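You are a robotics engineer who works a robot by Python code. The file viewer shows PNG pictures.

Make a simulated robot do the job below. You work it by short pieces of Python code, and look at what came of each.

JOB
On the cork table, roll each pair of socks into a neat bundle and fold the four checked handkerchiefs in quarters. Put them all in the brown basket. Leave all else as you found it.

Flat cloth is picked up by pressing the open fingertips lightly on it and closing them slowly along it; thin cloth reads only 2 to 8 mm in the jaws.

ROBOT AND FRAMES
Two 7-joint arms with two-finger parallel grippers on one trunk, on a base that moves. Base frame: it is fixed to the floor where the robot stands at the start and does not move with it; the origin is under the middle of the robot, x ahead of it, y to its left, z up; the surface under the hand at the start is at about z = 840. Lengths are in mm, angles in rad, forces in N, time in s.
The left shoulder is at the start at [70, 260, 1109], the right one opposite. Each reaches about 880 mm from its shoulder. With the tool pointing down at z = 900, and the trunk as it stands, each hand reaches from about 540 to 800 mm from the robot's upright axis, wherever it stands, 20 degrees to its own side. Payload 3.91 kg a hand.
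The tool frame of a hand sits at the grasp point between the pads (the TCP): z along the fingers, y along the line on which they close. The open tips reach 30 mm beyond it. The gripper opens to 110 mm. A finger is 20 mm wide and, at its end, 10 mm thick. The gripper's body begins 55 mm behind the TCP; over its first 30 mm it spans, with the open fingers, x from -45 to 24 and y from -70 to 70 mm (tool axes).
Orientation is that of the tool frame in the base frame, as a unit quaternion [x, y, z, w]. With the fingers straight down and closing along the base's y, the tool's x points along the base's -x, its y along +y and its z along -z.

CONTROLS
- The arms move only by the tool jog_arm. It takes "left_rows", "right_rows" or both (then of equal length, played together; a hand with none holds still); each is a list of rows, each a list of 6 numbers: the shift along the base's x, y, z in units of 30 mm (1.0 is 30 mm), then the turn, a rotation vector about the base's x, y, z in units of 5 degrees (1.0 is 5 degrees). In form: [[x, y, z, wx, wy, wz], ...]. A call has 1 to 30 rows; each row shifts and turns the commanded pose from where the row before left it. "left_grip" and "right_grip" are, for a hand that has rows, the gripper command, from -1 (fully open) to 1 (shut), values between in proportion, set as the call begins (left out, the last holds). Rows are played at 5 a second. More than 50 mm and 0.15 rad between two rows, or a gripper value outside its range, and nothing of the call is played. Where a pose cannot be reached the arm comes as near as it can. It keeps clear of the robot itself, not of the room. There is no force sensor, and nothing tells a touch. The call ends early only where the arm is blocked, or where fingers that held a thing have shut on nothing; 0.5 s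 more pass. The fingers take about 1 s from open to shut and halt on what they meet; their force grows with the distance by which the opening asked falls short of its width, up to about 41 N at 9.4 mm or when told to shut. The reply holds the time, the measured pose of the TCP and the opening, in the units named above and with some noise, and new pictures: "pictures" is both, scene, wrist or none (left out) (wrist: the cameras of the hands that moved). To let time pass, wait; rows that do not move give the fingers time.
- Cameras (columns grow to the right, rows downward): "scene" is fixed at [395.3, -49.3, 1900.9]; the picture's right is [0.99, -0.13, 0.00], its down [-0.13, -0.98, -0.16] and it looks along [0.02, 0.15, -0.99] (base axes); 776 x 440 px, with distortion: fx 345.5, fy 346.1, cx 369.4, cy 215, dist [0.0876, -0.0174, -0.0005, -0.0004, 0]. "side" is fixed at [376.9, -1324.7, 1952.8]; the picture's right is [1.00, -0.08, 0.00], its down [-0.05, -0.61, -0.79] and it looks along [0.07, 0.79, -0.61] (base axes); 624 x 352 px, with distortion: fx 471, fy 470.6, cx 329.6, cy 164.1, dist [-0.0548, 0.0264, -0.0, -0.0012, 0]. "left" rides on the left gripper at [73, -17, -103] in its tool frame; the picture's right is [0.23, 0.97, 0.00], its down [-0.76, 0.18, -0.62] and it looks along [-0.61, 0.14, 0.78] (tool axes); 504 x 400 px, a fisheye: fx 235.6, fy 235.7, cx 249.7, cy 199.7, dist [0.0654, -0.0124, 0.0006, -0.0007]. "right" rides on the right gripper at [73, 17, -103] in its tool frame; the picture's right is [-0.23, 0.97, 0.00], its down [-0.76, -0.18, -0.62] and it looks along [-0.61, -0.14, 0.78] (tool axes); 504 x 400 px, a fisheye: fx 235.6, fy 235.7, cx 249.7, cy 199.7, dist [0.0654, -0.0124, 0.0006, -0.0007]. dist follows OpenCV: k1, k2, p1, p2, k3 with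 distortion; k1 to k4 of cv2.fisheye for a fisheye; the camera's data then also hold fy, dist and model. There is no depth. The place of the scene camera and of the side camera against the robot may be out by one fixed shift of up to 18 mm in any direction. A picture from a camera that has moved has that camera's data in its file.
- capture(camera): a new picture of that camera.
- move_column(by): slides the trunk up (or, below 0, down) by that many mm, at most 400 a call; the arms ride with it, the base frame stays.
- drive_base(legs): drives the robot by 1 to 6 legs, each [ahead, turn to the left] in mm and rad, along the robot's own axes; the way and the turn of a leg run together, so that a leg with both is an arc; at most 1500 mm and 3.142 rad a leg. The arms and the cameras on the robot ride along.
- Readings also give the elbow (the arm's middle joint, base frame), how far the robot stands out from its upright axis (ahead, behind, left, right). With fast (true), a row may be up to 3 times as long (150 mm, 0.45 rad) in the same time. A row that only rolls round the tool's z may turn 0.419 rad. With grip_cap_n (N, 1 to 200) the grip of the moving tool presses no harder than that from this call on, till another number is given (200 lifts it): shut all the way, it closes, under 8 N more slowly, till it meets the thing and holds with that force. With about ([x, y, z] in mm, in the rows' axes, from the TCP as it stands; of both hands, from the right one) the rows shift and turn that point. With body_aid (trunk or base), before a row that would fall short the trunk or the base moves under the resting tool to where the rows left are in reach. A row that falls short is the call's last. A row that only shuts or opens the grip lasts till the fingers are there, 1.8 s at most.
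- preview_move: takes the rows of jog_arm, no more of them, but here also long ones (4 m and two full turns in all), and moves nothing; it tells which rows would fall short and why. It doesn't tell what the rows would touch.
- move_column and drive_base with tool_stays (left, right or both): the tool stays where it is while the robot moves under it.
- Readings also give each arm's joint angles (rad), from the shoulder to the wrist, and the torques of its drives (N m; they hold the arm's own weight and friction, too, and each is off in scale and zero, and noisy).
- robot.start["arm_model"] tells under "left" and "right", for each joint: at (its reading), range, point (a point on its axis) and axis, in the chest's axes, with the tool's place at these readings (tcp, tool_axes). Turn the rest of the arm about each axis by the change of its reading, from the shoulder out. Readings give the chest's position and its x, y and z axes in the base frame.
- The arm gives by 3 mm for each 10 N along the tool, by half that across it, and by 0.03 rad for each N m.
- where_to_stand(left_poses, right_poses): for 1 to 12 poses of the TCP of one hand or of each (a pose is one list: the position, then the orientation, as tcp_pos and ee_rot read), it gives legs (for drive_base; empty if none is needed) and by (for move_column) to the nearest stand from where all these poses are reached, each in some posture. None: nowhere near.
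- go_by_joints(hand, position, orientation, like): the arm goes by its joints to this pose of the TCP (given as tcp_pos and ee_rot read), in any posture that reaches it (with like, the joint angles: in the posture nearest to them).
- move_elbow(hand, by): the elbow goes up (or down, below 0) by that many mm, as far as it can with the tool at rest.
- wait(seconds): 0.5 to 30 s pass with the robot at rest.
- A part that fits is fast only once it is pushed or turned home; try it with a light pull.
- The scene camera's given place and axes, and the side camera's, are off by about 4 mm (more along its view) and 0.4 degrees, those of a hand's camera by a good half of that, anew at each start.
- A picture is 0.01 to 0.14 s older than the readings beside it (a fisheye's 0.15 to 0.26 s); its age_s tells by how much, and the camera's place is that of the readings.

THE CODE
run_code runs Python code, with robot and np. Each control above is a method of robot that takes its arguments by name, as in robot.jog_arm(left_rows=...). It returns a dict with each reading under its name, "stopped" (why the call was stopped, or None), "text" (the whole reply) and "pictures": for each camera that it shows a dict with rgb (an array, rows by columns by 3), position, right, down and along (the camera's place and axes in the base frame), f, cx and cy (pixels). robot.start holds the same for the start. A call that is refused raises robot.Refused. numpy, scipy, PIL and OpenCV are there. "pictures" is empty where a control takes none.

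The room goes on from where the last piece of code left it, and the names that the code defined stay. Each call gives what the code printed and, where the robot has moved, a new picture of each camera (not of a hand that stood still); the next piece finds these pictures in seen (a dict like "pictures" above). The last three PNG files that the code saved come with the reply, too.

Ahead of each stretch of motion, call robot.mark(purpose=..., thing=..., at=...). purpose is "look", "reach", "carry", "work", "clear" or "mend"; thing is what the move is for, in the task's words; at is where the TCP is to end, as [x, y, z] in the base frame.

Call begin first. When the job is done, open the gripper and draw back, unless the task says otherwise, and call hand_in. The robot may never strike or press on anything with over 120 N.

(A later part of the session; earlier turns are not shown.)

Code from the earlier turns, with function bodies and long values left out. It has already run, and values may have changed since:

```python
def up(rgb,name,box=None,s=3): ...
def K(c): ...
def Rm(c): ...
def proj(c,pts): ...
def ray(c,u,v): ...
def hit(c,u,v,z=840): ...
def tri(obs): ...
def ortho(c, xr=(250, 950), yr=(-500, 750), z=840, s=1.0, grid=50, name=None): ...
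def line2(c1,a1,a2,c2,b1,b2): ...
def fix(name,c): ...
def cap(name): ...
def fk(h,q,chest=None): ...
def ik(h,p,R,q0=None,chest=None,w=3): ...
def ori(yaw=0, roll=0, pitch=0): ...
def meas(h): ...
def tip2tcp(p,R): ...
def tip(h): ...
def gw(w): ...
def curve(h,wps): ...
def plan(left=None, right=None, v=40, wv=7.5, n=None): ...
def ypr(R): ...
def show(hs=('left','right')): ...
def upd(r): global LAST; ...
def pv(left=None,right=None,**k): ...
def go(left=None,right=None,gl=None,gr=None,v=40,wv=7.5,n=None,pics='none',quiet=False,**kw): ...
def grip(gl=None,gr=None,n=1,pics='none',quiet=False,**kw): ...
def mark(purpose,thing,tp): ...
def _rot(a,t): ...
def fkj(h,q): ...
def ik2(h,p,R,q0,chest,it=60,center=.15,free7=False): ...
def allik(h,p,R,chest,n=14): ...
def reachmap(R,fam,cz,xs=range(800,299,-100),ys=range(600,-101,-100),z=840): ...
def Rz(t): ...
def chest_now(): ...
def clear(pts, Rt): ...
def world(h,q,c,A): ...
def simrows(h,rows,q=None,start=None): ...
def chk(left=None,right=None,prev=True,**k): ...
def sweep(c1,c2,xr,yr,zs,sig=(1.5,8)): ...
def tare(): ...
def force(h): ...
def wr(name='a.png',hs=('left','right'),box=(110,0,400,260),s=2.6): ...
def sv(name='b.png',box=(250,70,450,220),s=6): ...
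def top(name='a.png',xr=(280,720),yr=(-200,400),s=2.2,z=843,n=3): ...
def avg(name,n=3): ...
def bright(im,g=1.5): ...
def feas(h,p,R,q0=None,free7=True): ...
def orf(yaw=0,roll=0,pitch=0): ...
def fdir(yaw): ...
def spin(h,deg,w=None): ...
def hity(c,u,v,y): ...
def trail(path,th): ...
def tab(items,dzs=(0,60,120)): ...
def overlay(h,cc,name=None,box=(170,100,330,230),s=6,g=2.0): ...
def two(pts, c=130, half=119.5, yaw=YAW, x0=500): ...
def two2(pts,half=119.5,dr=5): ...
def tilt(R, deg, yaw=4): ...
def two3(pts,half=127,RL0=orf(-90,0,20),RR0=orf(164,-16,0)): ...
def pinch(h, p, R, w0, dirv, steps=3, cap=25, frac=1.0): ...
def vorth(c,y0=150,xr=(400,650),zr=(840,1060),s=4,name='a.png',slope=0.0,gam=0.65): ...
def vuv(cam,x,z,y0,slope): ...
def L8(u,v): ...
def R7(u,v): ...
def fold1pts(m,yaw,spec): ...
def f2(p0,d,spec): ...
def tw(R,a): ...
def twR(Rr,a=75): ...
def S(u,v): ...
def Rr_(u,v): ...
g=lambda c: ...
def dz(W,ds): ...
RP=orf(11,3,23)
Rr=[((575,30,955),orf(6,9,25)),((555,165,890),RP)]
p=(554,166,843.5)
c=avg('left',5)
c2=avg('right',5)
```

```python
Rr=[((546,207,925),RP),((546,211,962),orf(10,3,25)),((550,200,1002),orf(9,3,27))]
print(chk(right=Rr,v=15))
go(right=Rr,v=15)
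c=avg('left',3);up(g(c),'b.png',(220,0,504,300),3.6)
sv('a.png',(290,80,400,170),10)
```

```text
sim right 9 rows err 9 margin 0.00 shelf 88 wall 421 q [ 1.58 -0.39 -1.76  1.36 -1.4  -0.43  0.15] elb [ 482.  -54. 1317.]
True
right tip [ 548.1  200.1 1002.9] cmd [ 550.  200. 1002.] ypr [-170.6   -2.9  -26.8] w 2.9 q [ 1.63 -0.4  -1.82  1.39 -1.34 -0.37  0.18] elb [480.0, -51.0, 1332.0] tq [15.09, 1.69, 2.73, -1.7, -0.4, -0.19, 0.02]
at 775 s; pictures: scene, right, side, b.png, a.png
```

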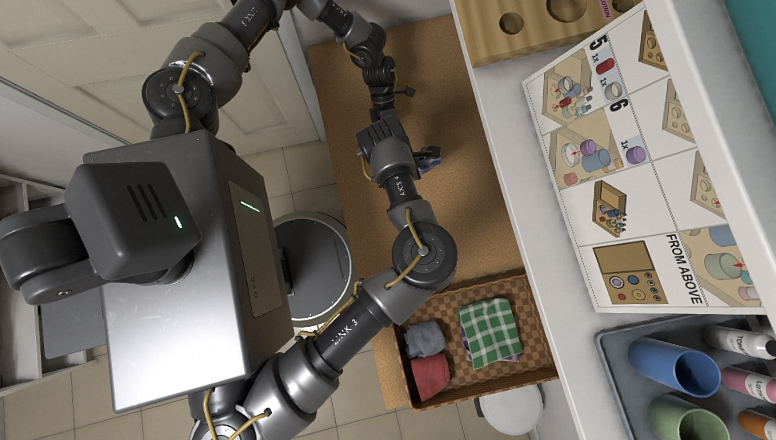

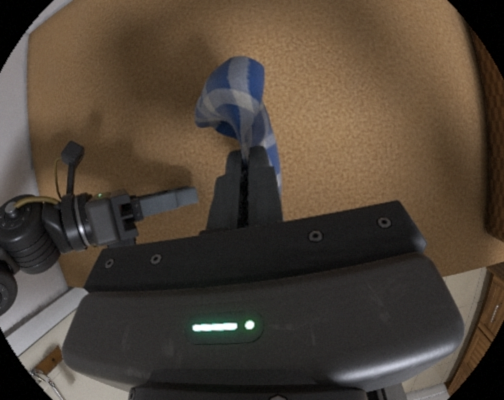

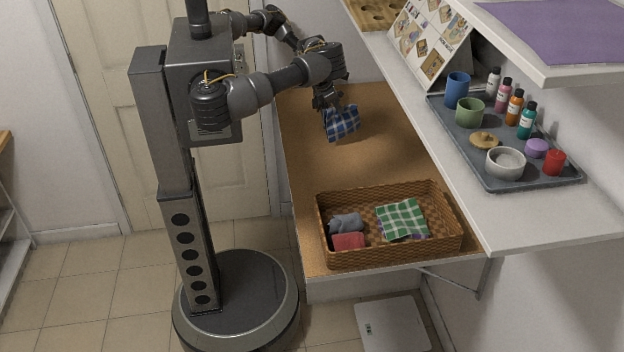

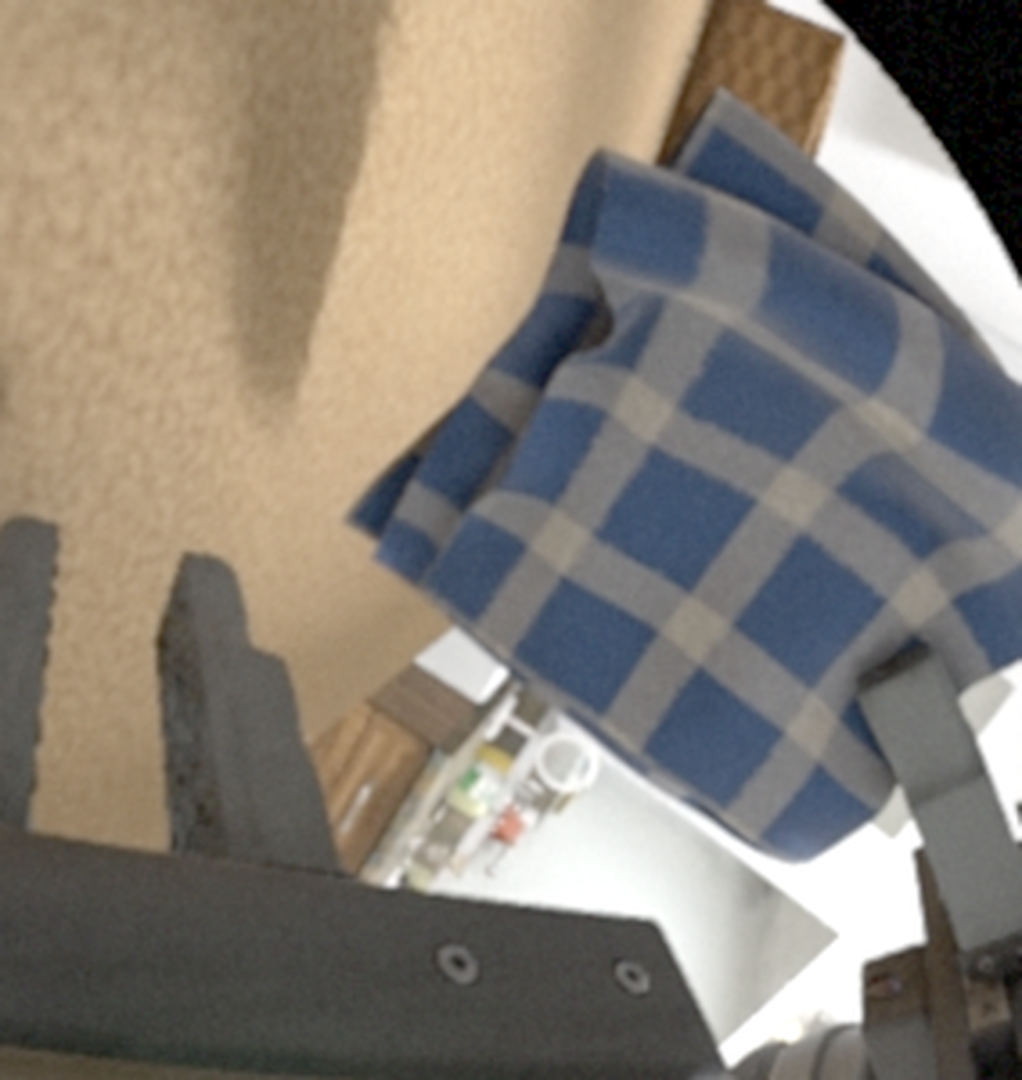

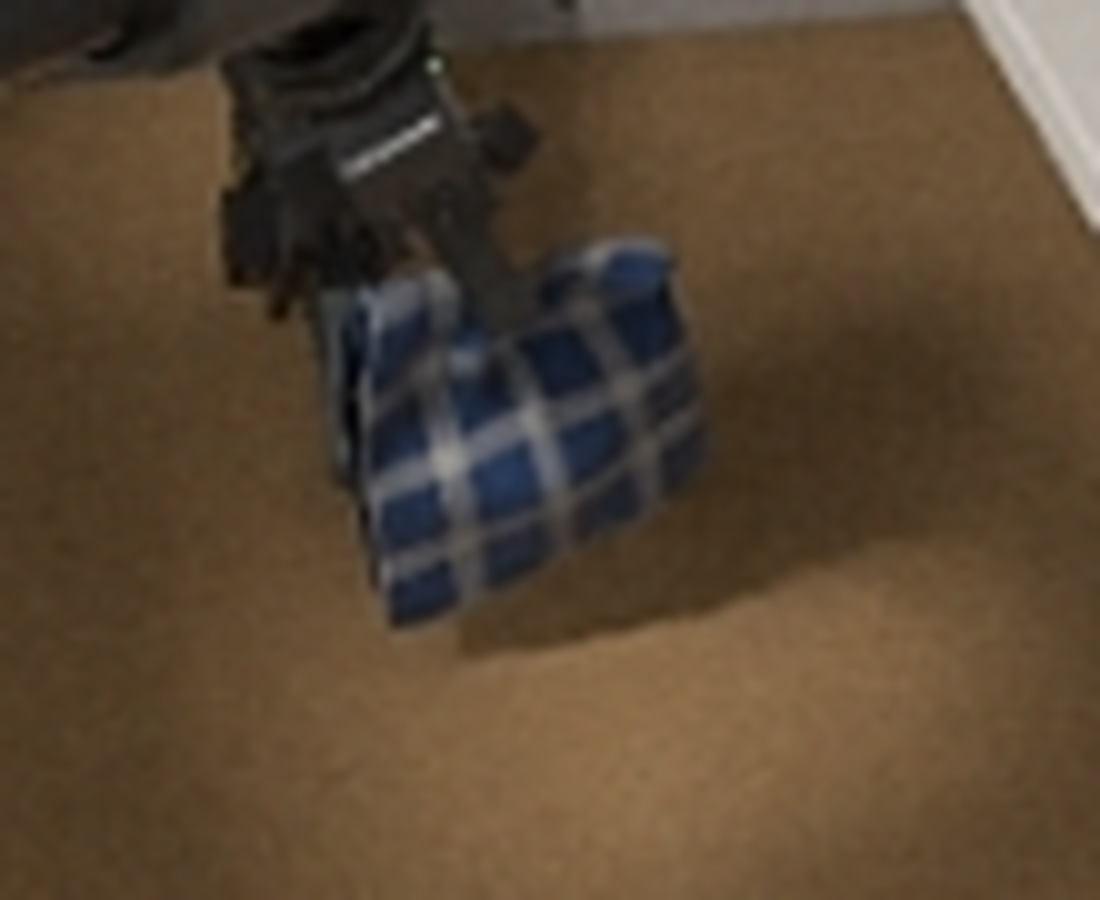

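```python
Rr=[((572,75,1050),orf(8,3,28)),((600,-90,1062),orf(7,3,30)),((628,-185,1060),orf(7,3,32))]
L=[((485,312,915),orf(6,-36,4)),((470,312,965),orf(6,-20,9)),((460,305,1000),orf(6,-10,12))]
ok=chk(left=L,right=Rr,v=26);print(ok)
if ok:
    go(left=L,right=Rr,gl=90,v=26)
    cr=avg('right',4);cs=avg('side',4)
    up(np.clip((cr['rgb']/255.)**0.7*255*1.15,0,255).astype(np.uint8),'b.png',(130,0,430,230),4)
    up(cs['rgb'],'a.png',(310,130,480,280),7)
    vorth(cs,-185,(520,760),(880,1110),4.5,'c.png',slope=0.0)
```

```text
sim left 17 rows err 0 margin 0.16 shelf 126 wall 14 q [ 1.7   0.93 -1.9   2.35 -1.14 -0.28 -0.19] elb [ 328.  567. 1341.]
 sim right 17 rows err 0 margin 0.03 shelf 23 wall 440 q [ 1.92  0.63 -2.09  2.23 -1.08 -0.52 -0.06] elb [ 491. -430. 1415.]
True
left tip [460.2 306.  997.4] cmd [ 460.  305. 1000.] ypr [-173.9   10.2  -11.9] w 90.0 q [ 1.73  0.93 -1.96  2.35 -1.1  -0.28 -0.21] elb [327.0, 566.0, 1346.0] tq [16.4, -1.01, 7.45, 0.66, 0.56, -0.26, -0.04]
right tip [ 626.  -185.  1060.4] cmd [ 628. -185. 1060.] ypr [-172.9   -3.1  -32.2] w 2.9 q [ 1.92  0.64 -2.07  2.24 -1.1  -0.52 -0.05] elb [490.0, -432.0, 1412.0] tq [15.58, -0.73, 2.84, -1.42, -0.27, -0.28, 0.08]
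at 780 s; pictures: scene, right, left, side, b.png, a.png, c.png
```

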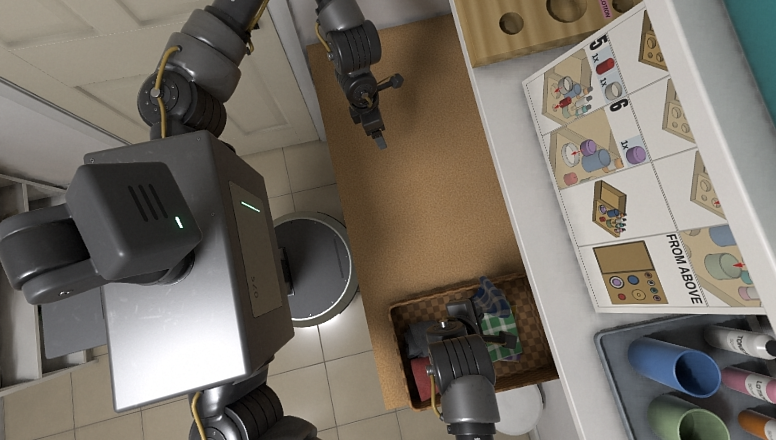

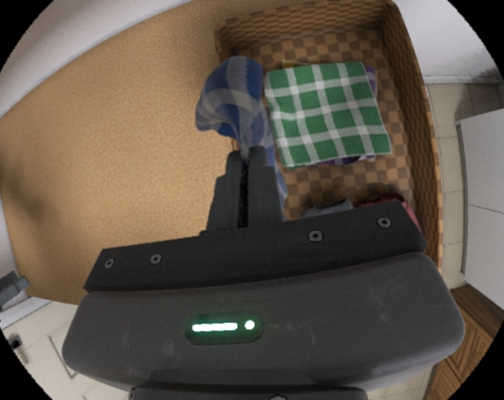

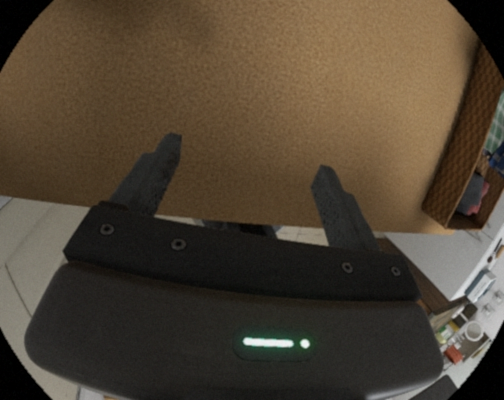

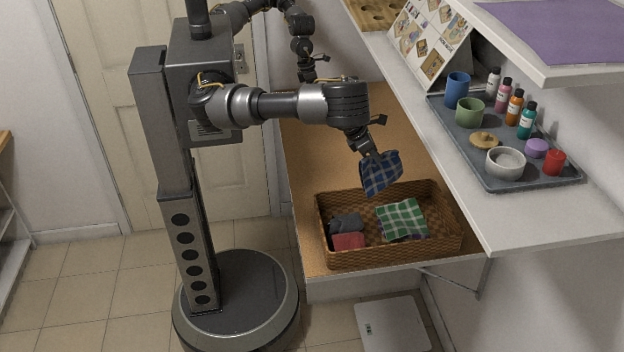

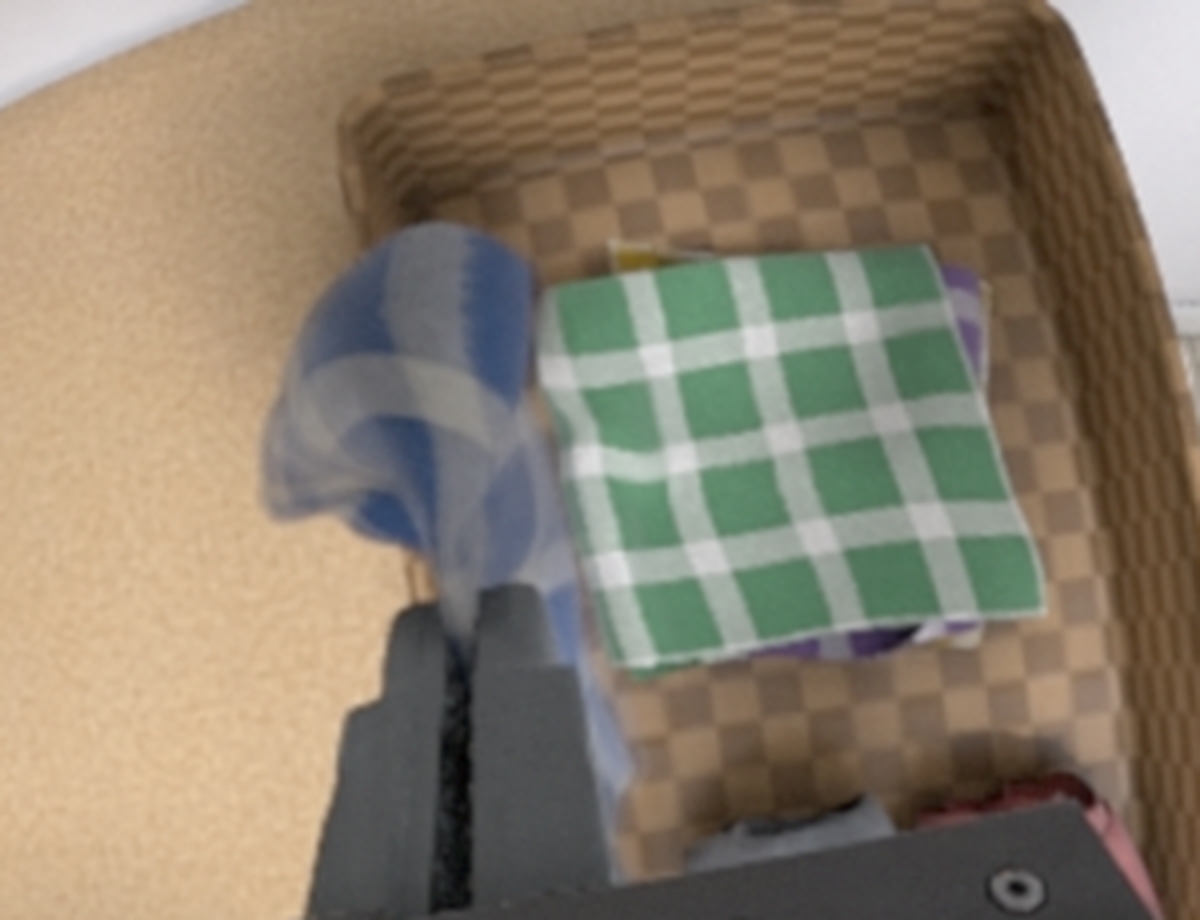

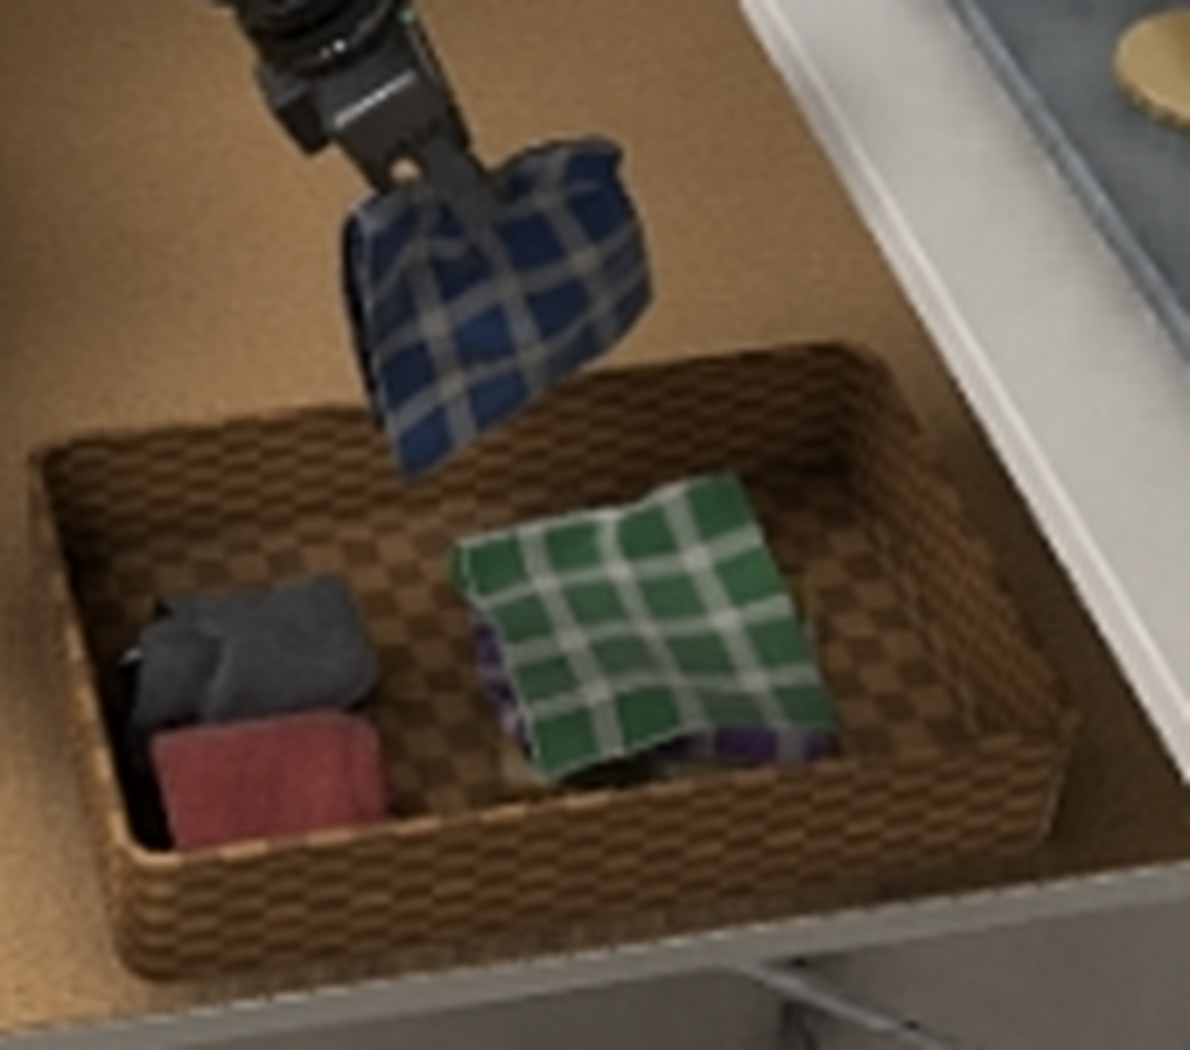

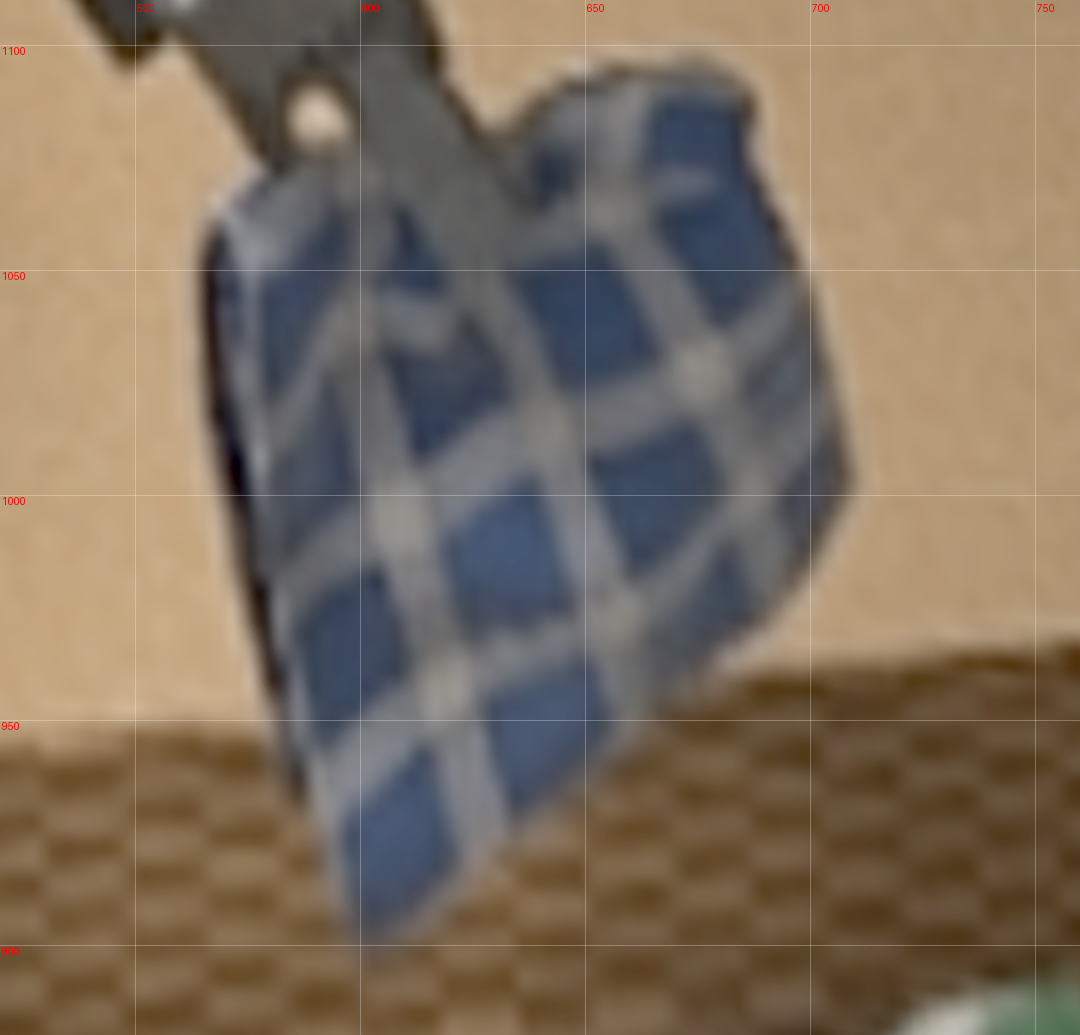

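```python
def S(u,v): return (cs,310+u/7,130+v/7)
def Rr_(u,v): return (cr,130+u/4,v/4)
for nm,a,b in [('near-left',S(462,548),Rr_(618,665)),('far-left',S(728,478),Rr_(548,290)),('far-right',S(835,725),Rr_(925,247)),('near-right',S(548,778),Rr_(1043,610)),
  ('c11',S(543,583),Rr_(705,555)),('c12',S(620,572),Rr_(680,458)),('c13',S(698,560),Rr_(655,358)),('c22',S(650,627),Rr_(785,438)),('c31',S(603,693),Rr_(928,520)),('c33',S(758,688),Rr_(860,325)),('blue low',S(410,478),Rr_(635,770))]:
    print(nm,tri([a,b]))
ortho(cr,(560,860),(-430,-120),888,3.3,grid=20,name='b.png')
cl=avg('left',4);up(g(cl),'a.png',(420,60,504,240),6)
sc=avg('scene',4);up(g(sc),'c.png',(440,260,560,380),8)
```

```text
near-left (array([ 625.9, -202.6,  867. ]), [2.3, 2.3])
far-left (array([ 758.4, -188.9,  888.9]), [0.6, 0.6])
far-right (array([ 777.8, -332.2,  865.4]), [0.7, 0.7])
near-right (array([ 638.4, -359.9,  873.7]), [2.2, 2.2])
c11 (array([ 661. , -235.8,  872.3]), [0.2, 0.2])
c12 (array([ 698.1, -230. ,  870.5]), [1.4, 1.4])
c13 (array([ 736.9, -224.4,  869.5]), [1.6, 1.6])
c22 (array([ 703.8, -268.4,  871. ]), [2.1, 2.1])
c31 (array([ 671.1, -316. ,  879.1]), [2.4, 2.4])
c33 (array([ 748.4, -303.2,  861.9]), [1.6, 1.6])
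blue low (array([ 594.9, -208. ,  920.3]), [4.6, 4.6])
at 780 s; pictures: b.png, a.png, c.png
```

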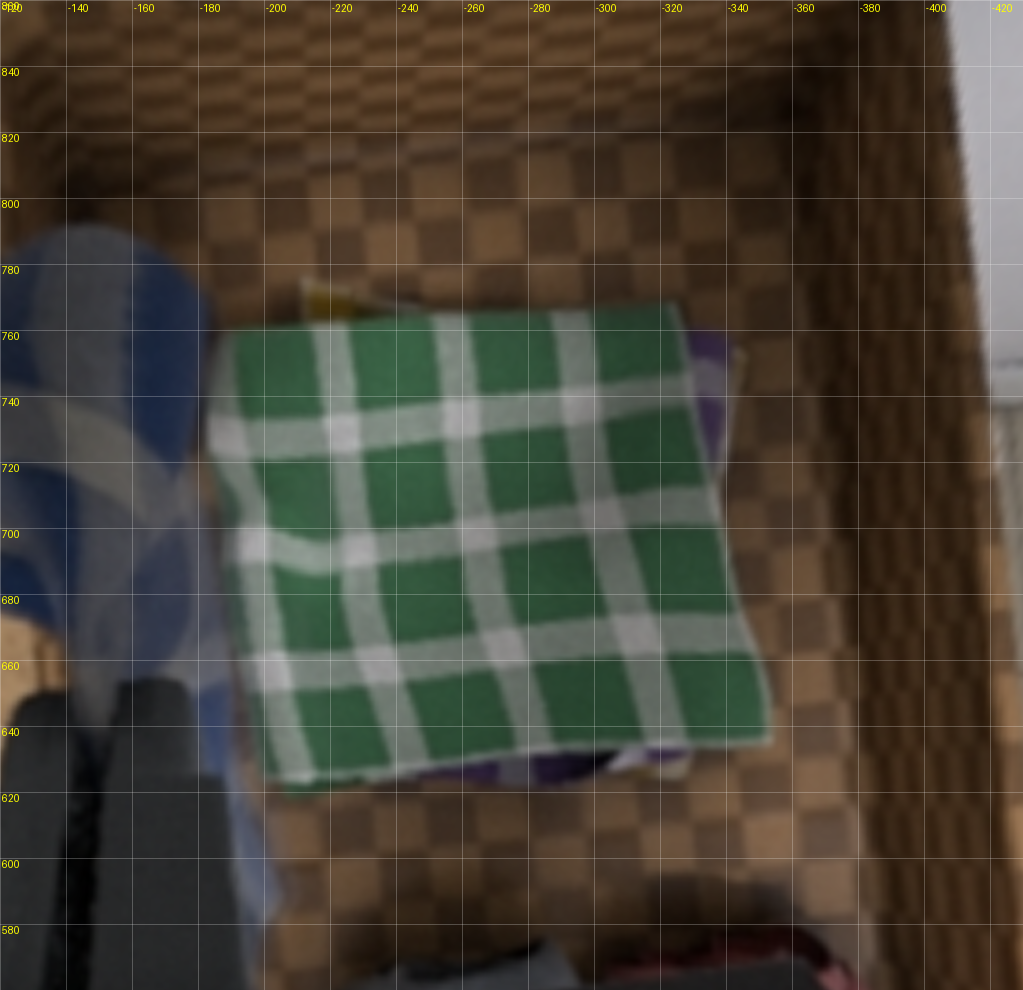

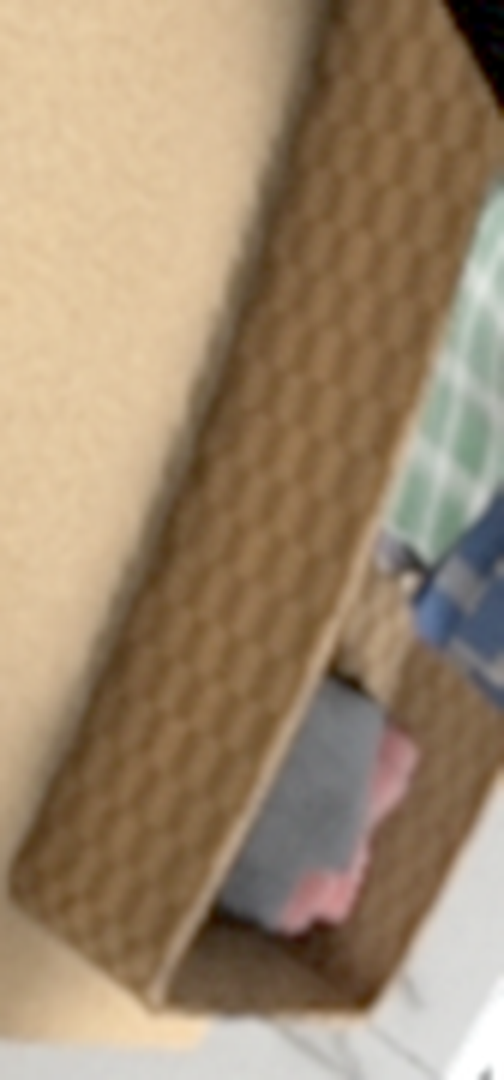

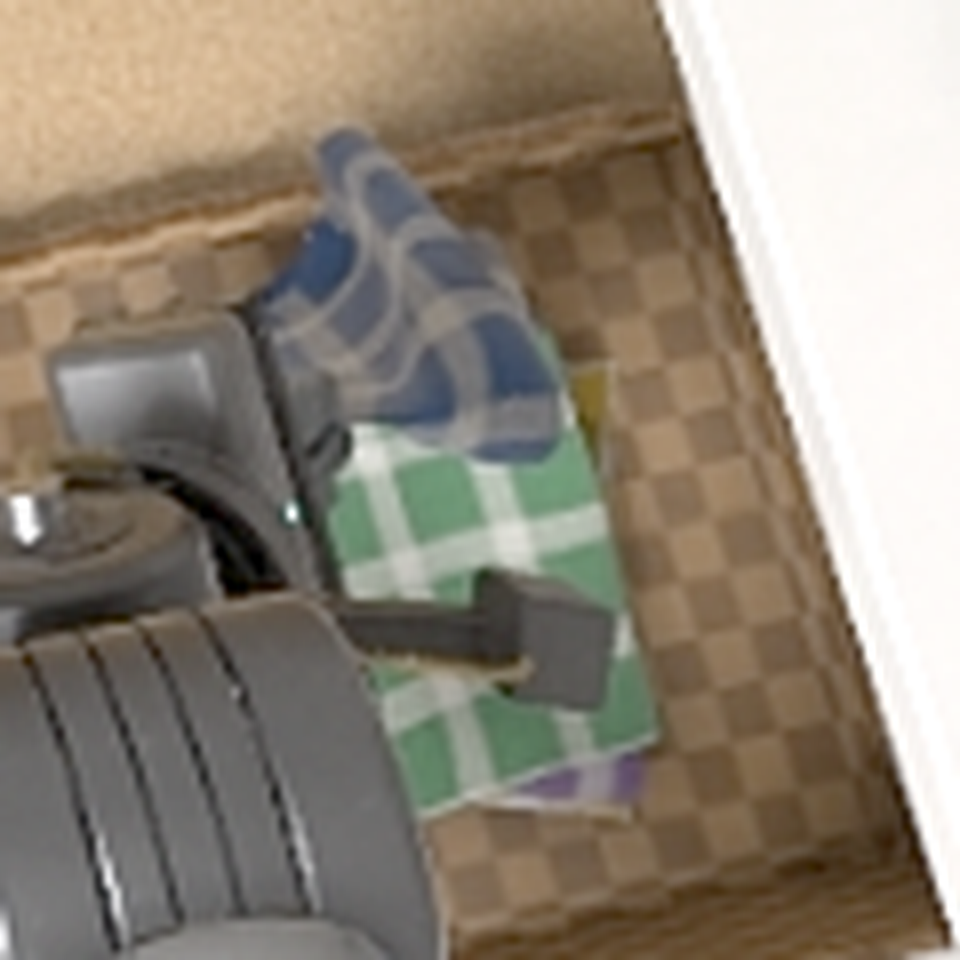

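```python
A=[((650,-184,1036),orf(5,3,31)),((668,-186,1015),orf(4,4,29))]
B=[((676,-211,1004),orf(4,5,29)),((686,-249,980),orf(4,5,28)),((696,-286,943),orf(5,4,26))]
C=[((702,-311,906),orf(6,3,24)),((704,-320,891),orf(6,3,23))]
ok=chk(right=A+B+C,v=17);print(ok)
if ok:
    go(right=A+B,v=16)
    sv('a.png',(330,150,480,280),8)
    c=avg('right',3);up(np.clip((c['rgb']/255.)**0.7*255*1.15,0,255).astype(np.uint8),'c.png',(60,0,390,260),3.6)
    sc=avg('scene',4);up(g(sc),'b.png',(440,260,560,380),8)
```

```text
sim right 16 rows err 0 margin 0.31 shelf 23 wall 816 q [ 1.52  0.85 -2.08  1.62 -0.69 -0.29 -0.86] elb [ 461. -498. 1289.]
True
right tip [ 693.5 -286.7  943.5] cmd [ 696. -286.  943.] ypr [-174.6   -4.   -26.5] w 2.9 q [ 1.66  0.84 -2.15  1.8  -0.72 -0.38 -0.69] elb [463.0, -496.0, 1328.0] tq [16.41, 0.29, 3.45, -0.44, 0.21, -0.2, 0.08]
at 783 s; pictures: scene, right, side, a.png, c.png, b.png
```

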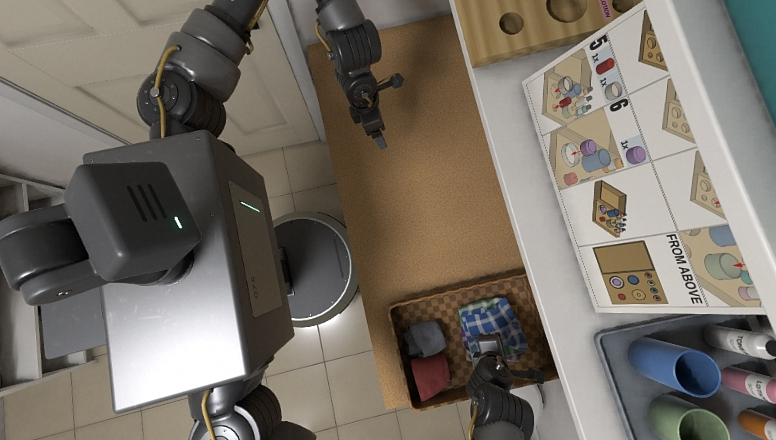

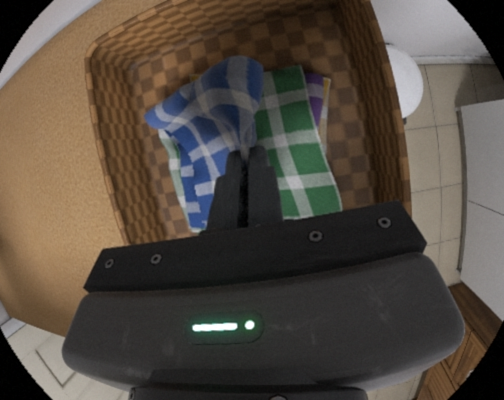

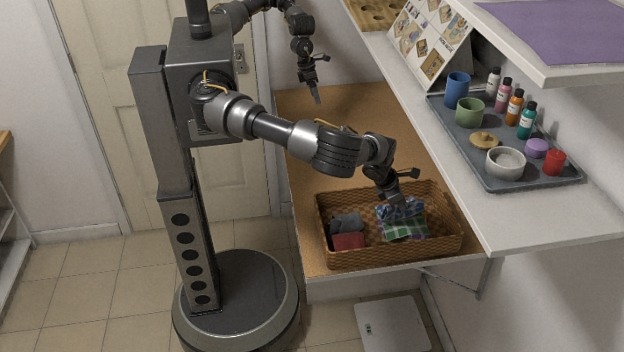

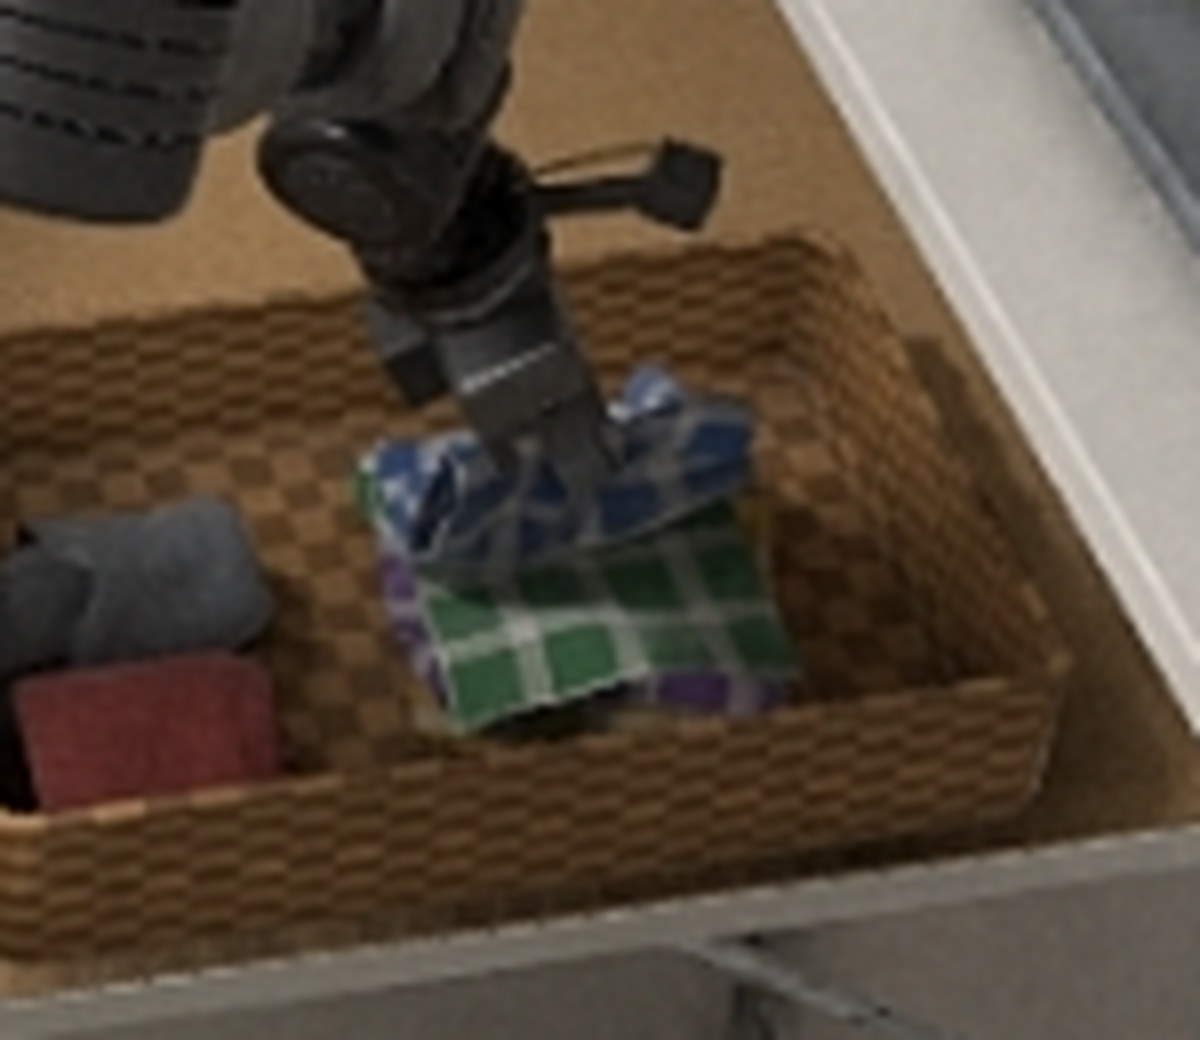

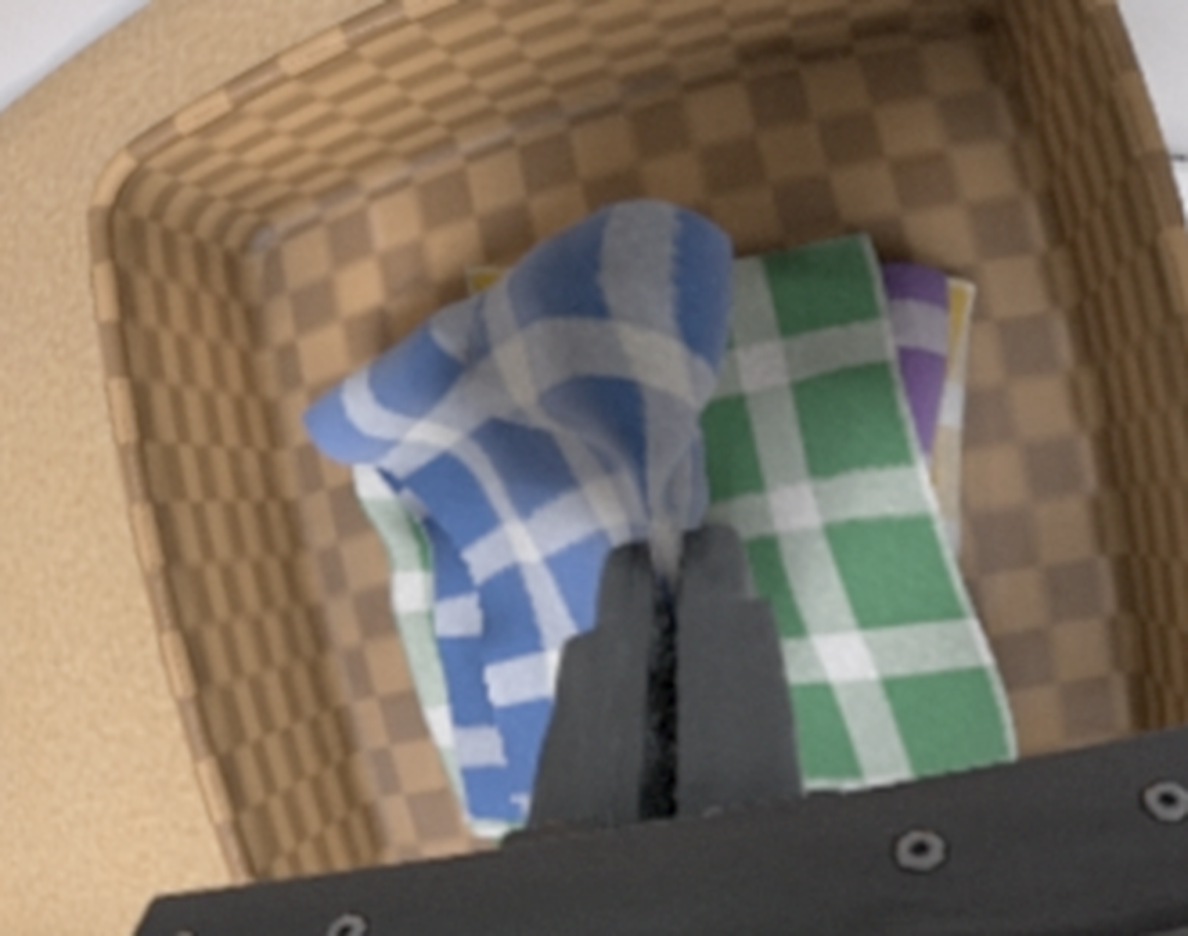

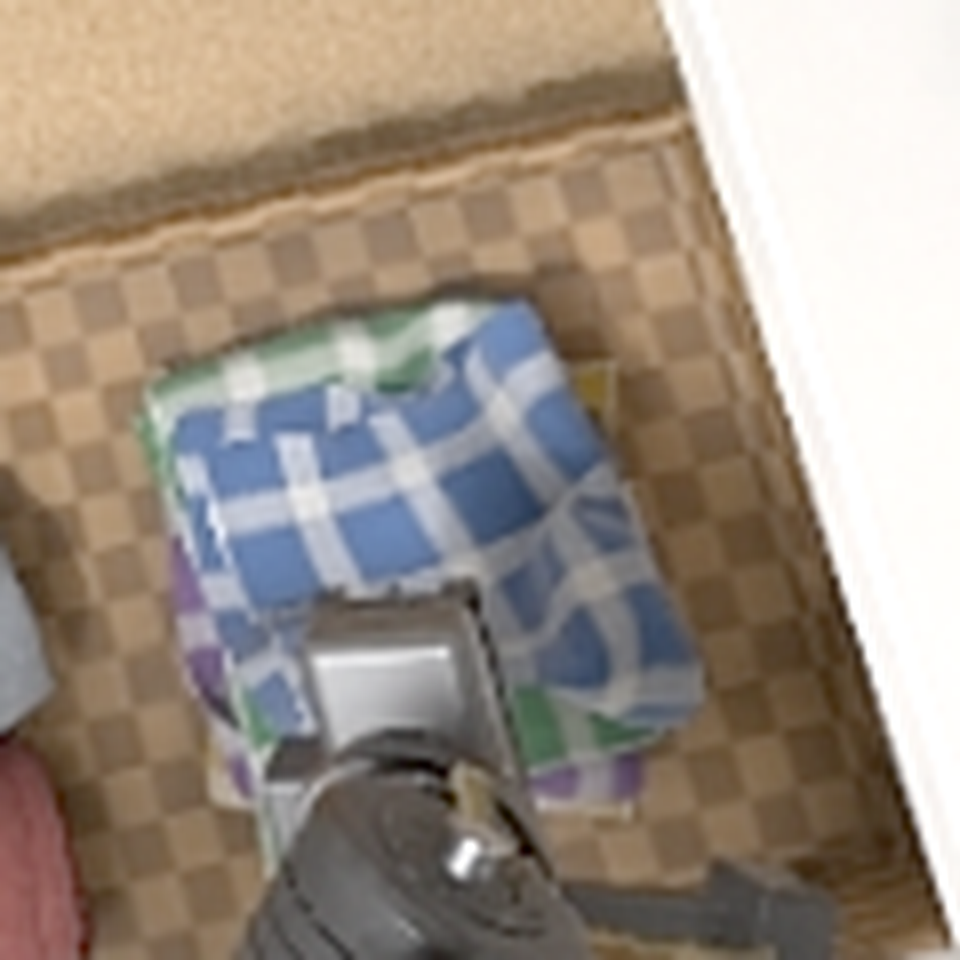

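```python
C=[((702,-309,906),orf(6,3,24)),((705,-317,888),orf(6,3,23))]
go(right=C,v=13)
sv('a.png',(330,150,480,280),8)
c=avg('right',3);up(np.clip((c['rgb']/255.)**0.7*255*1.15,0,255).astype(np.uint8),'c.png',(40,0,370,260),3.6)
sc=avg('scene',4);up(g(sc),'b.png',(440,260,560,380),8)
```

```text
right tip [ 702.9 -317.2  888.8] cmd [ 705. -317.  888.] ypr [-173.8   -2.9  -23.3] w 2.9 q [ 1.53  0.83 -2.13  1.62 -0.65 -0.3  -0.84] elb [463.0, -494.0, 1293.0] tq [16.52, 1.59, 2.87, -0.47, 0.38, -0.06, 0.04]
at 784 s; pictures: scene, right, side, a.png, c.png, b.png
```

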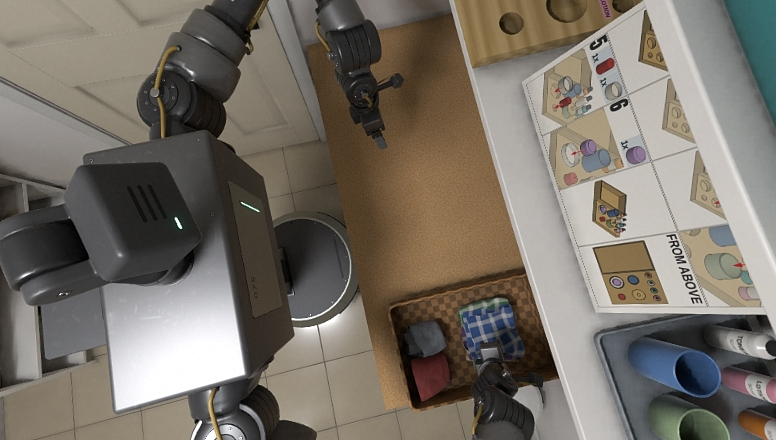

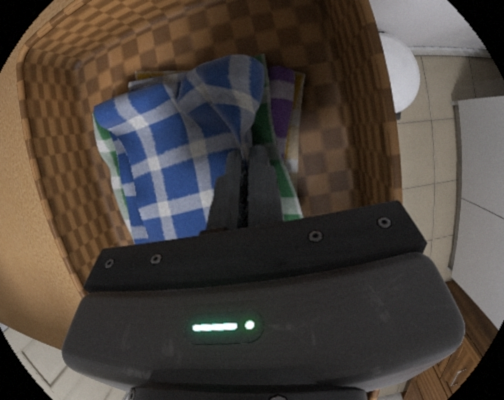

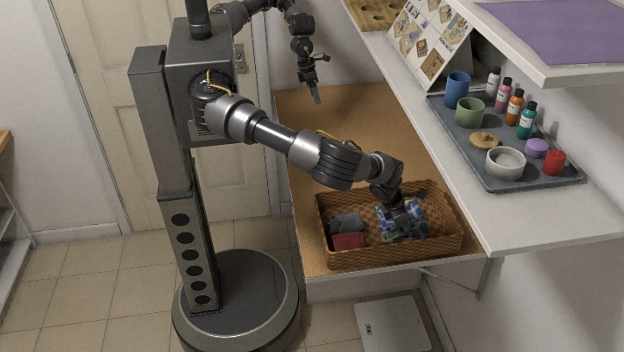

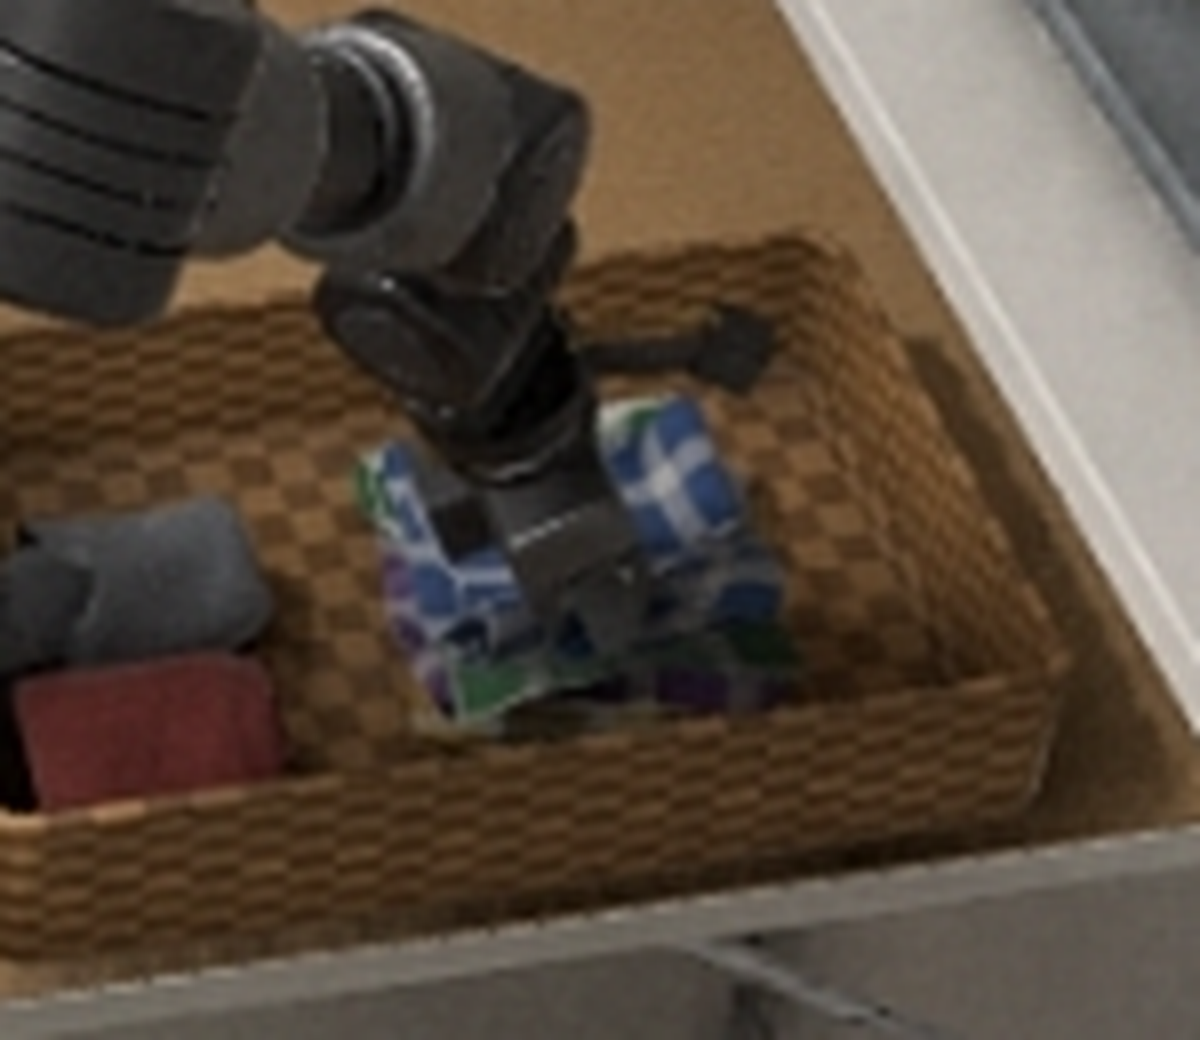

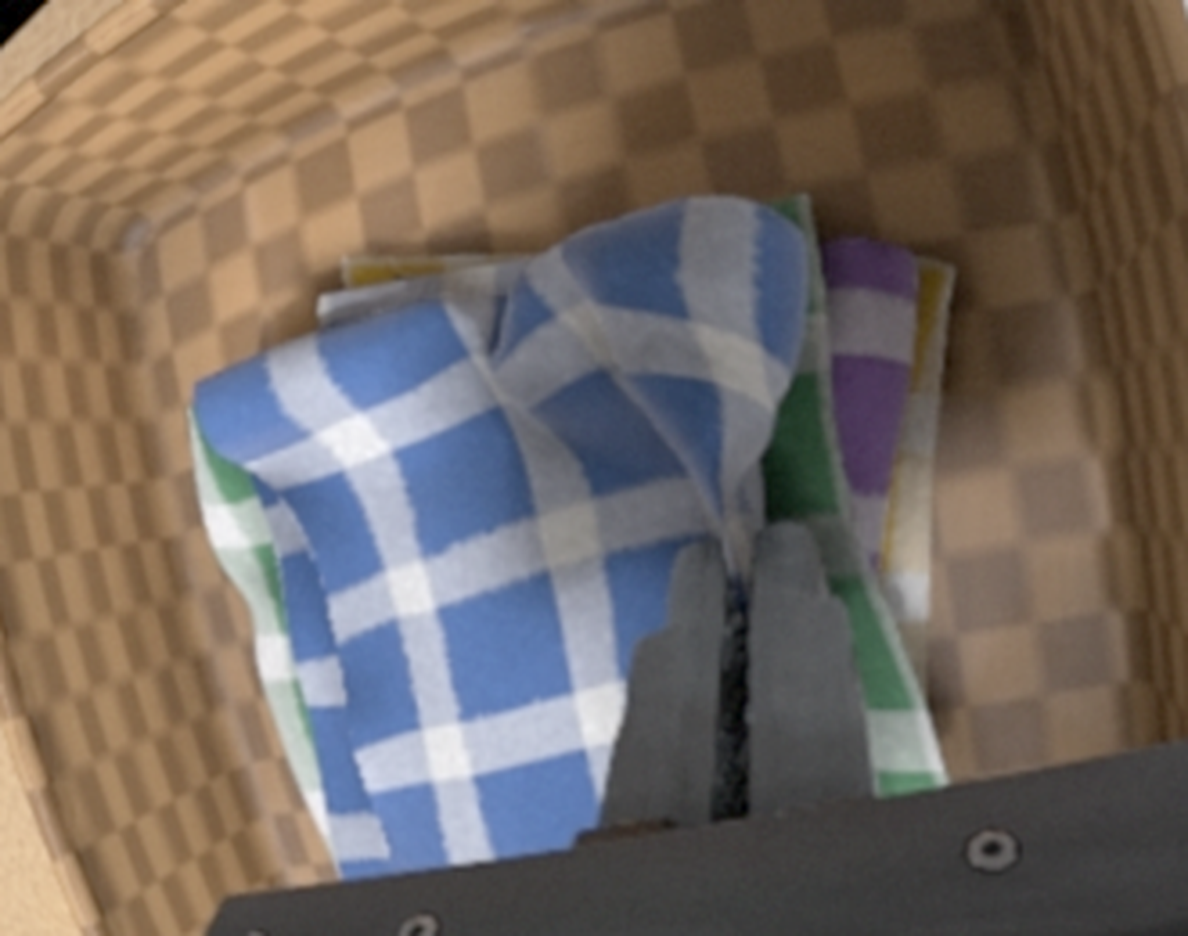

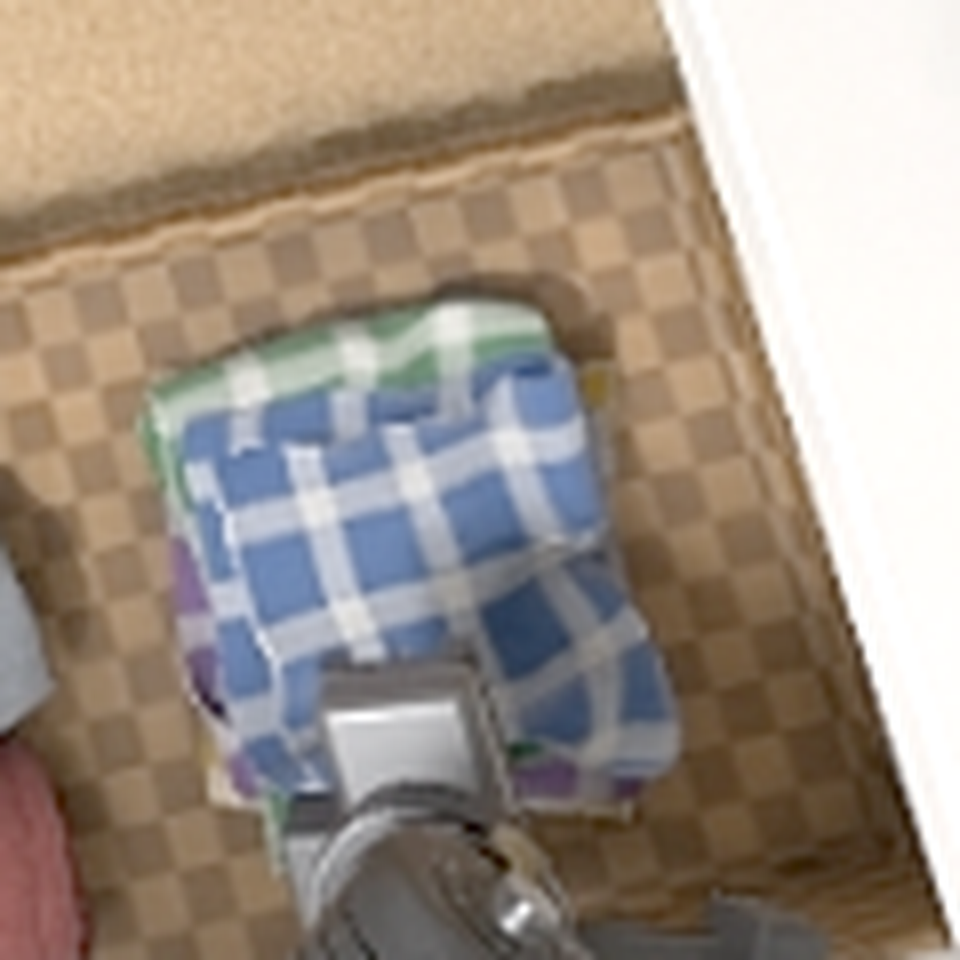

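```python
RE=orf(6,3,23)
mark('clear','blue handkerchief',(670,-320,960))
grip(gr=20,quiet=True,grip_cap_n=25)
Rr=[((709,-329,893),RE),((713,-345,900),RE),((711,-353,917),orf(6,3,24))]
print(chk(right=Rr,v=12))
go(right=Rr,v=12)
sv('a.png',(330,150,480,280),8)
c=avg('right',3);up(np.clip((c['rgb']/255.)**0.7*255*1.15,0,255).astype(np.uint8),'c.png',(40,0,370,260),3.6)
sc=avg('scene',4);up(g(sc),'b.png',(440,260,560,380),8)
```

```text
sim right 6 rows err 0 margin 0.45 shelf 43 wall 880 q [ 1.57  0.92 -2.07  1.62 -0.7  -0.25 -0.92] elb [ 443. -519. 1303.]
True
right tip [ 708.8 -353.   917.4] cmd [ 711. -353.  917.] ypr [-173.6   -2.9  -24. ] w 19.9 q [ 1.59  0.92 -2.12  1.63 -0.68 -0.24 -0.91] elb [444.0, -518.0, 1309.0] tq [16.04, 1.22, 3.01, -1.1, 0.27, 0.06, -0.03]
at 787 s; pictures: scene, right, side, a.png, c.png, b.png
```

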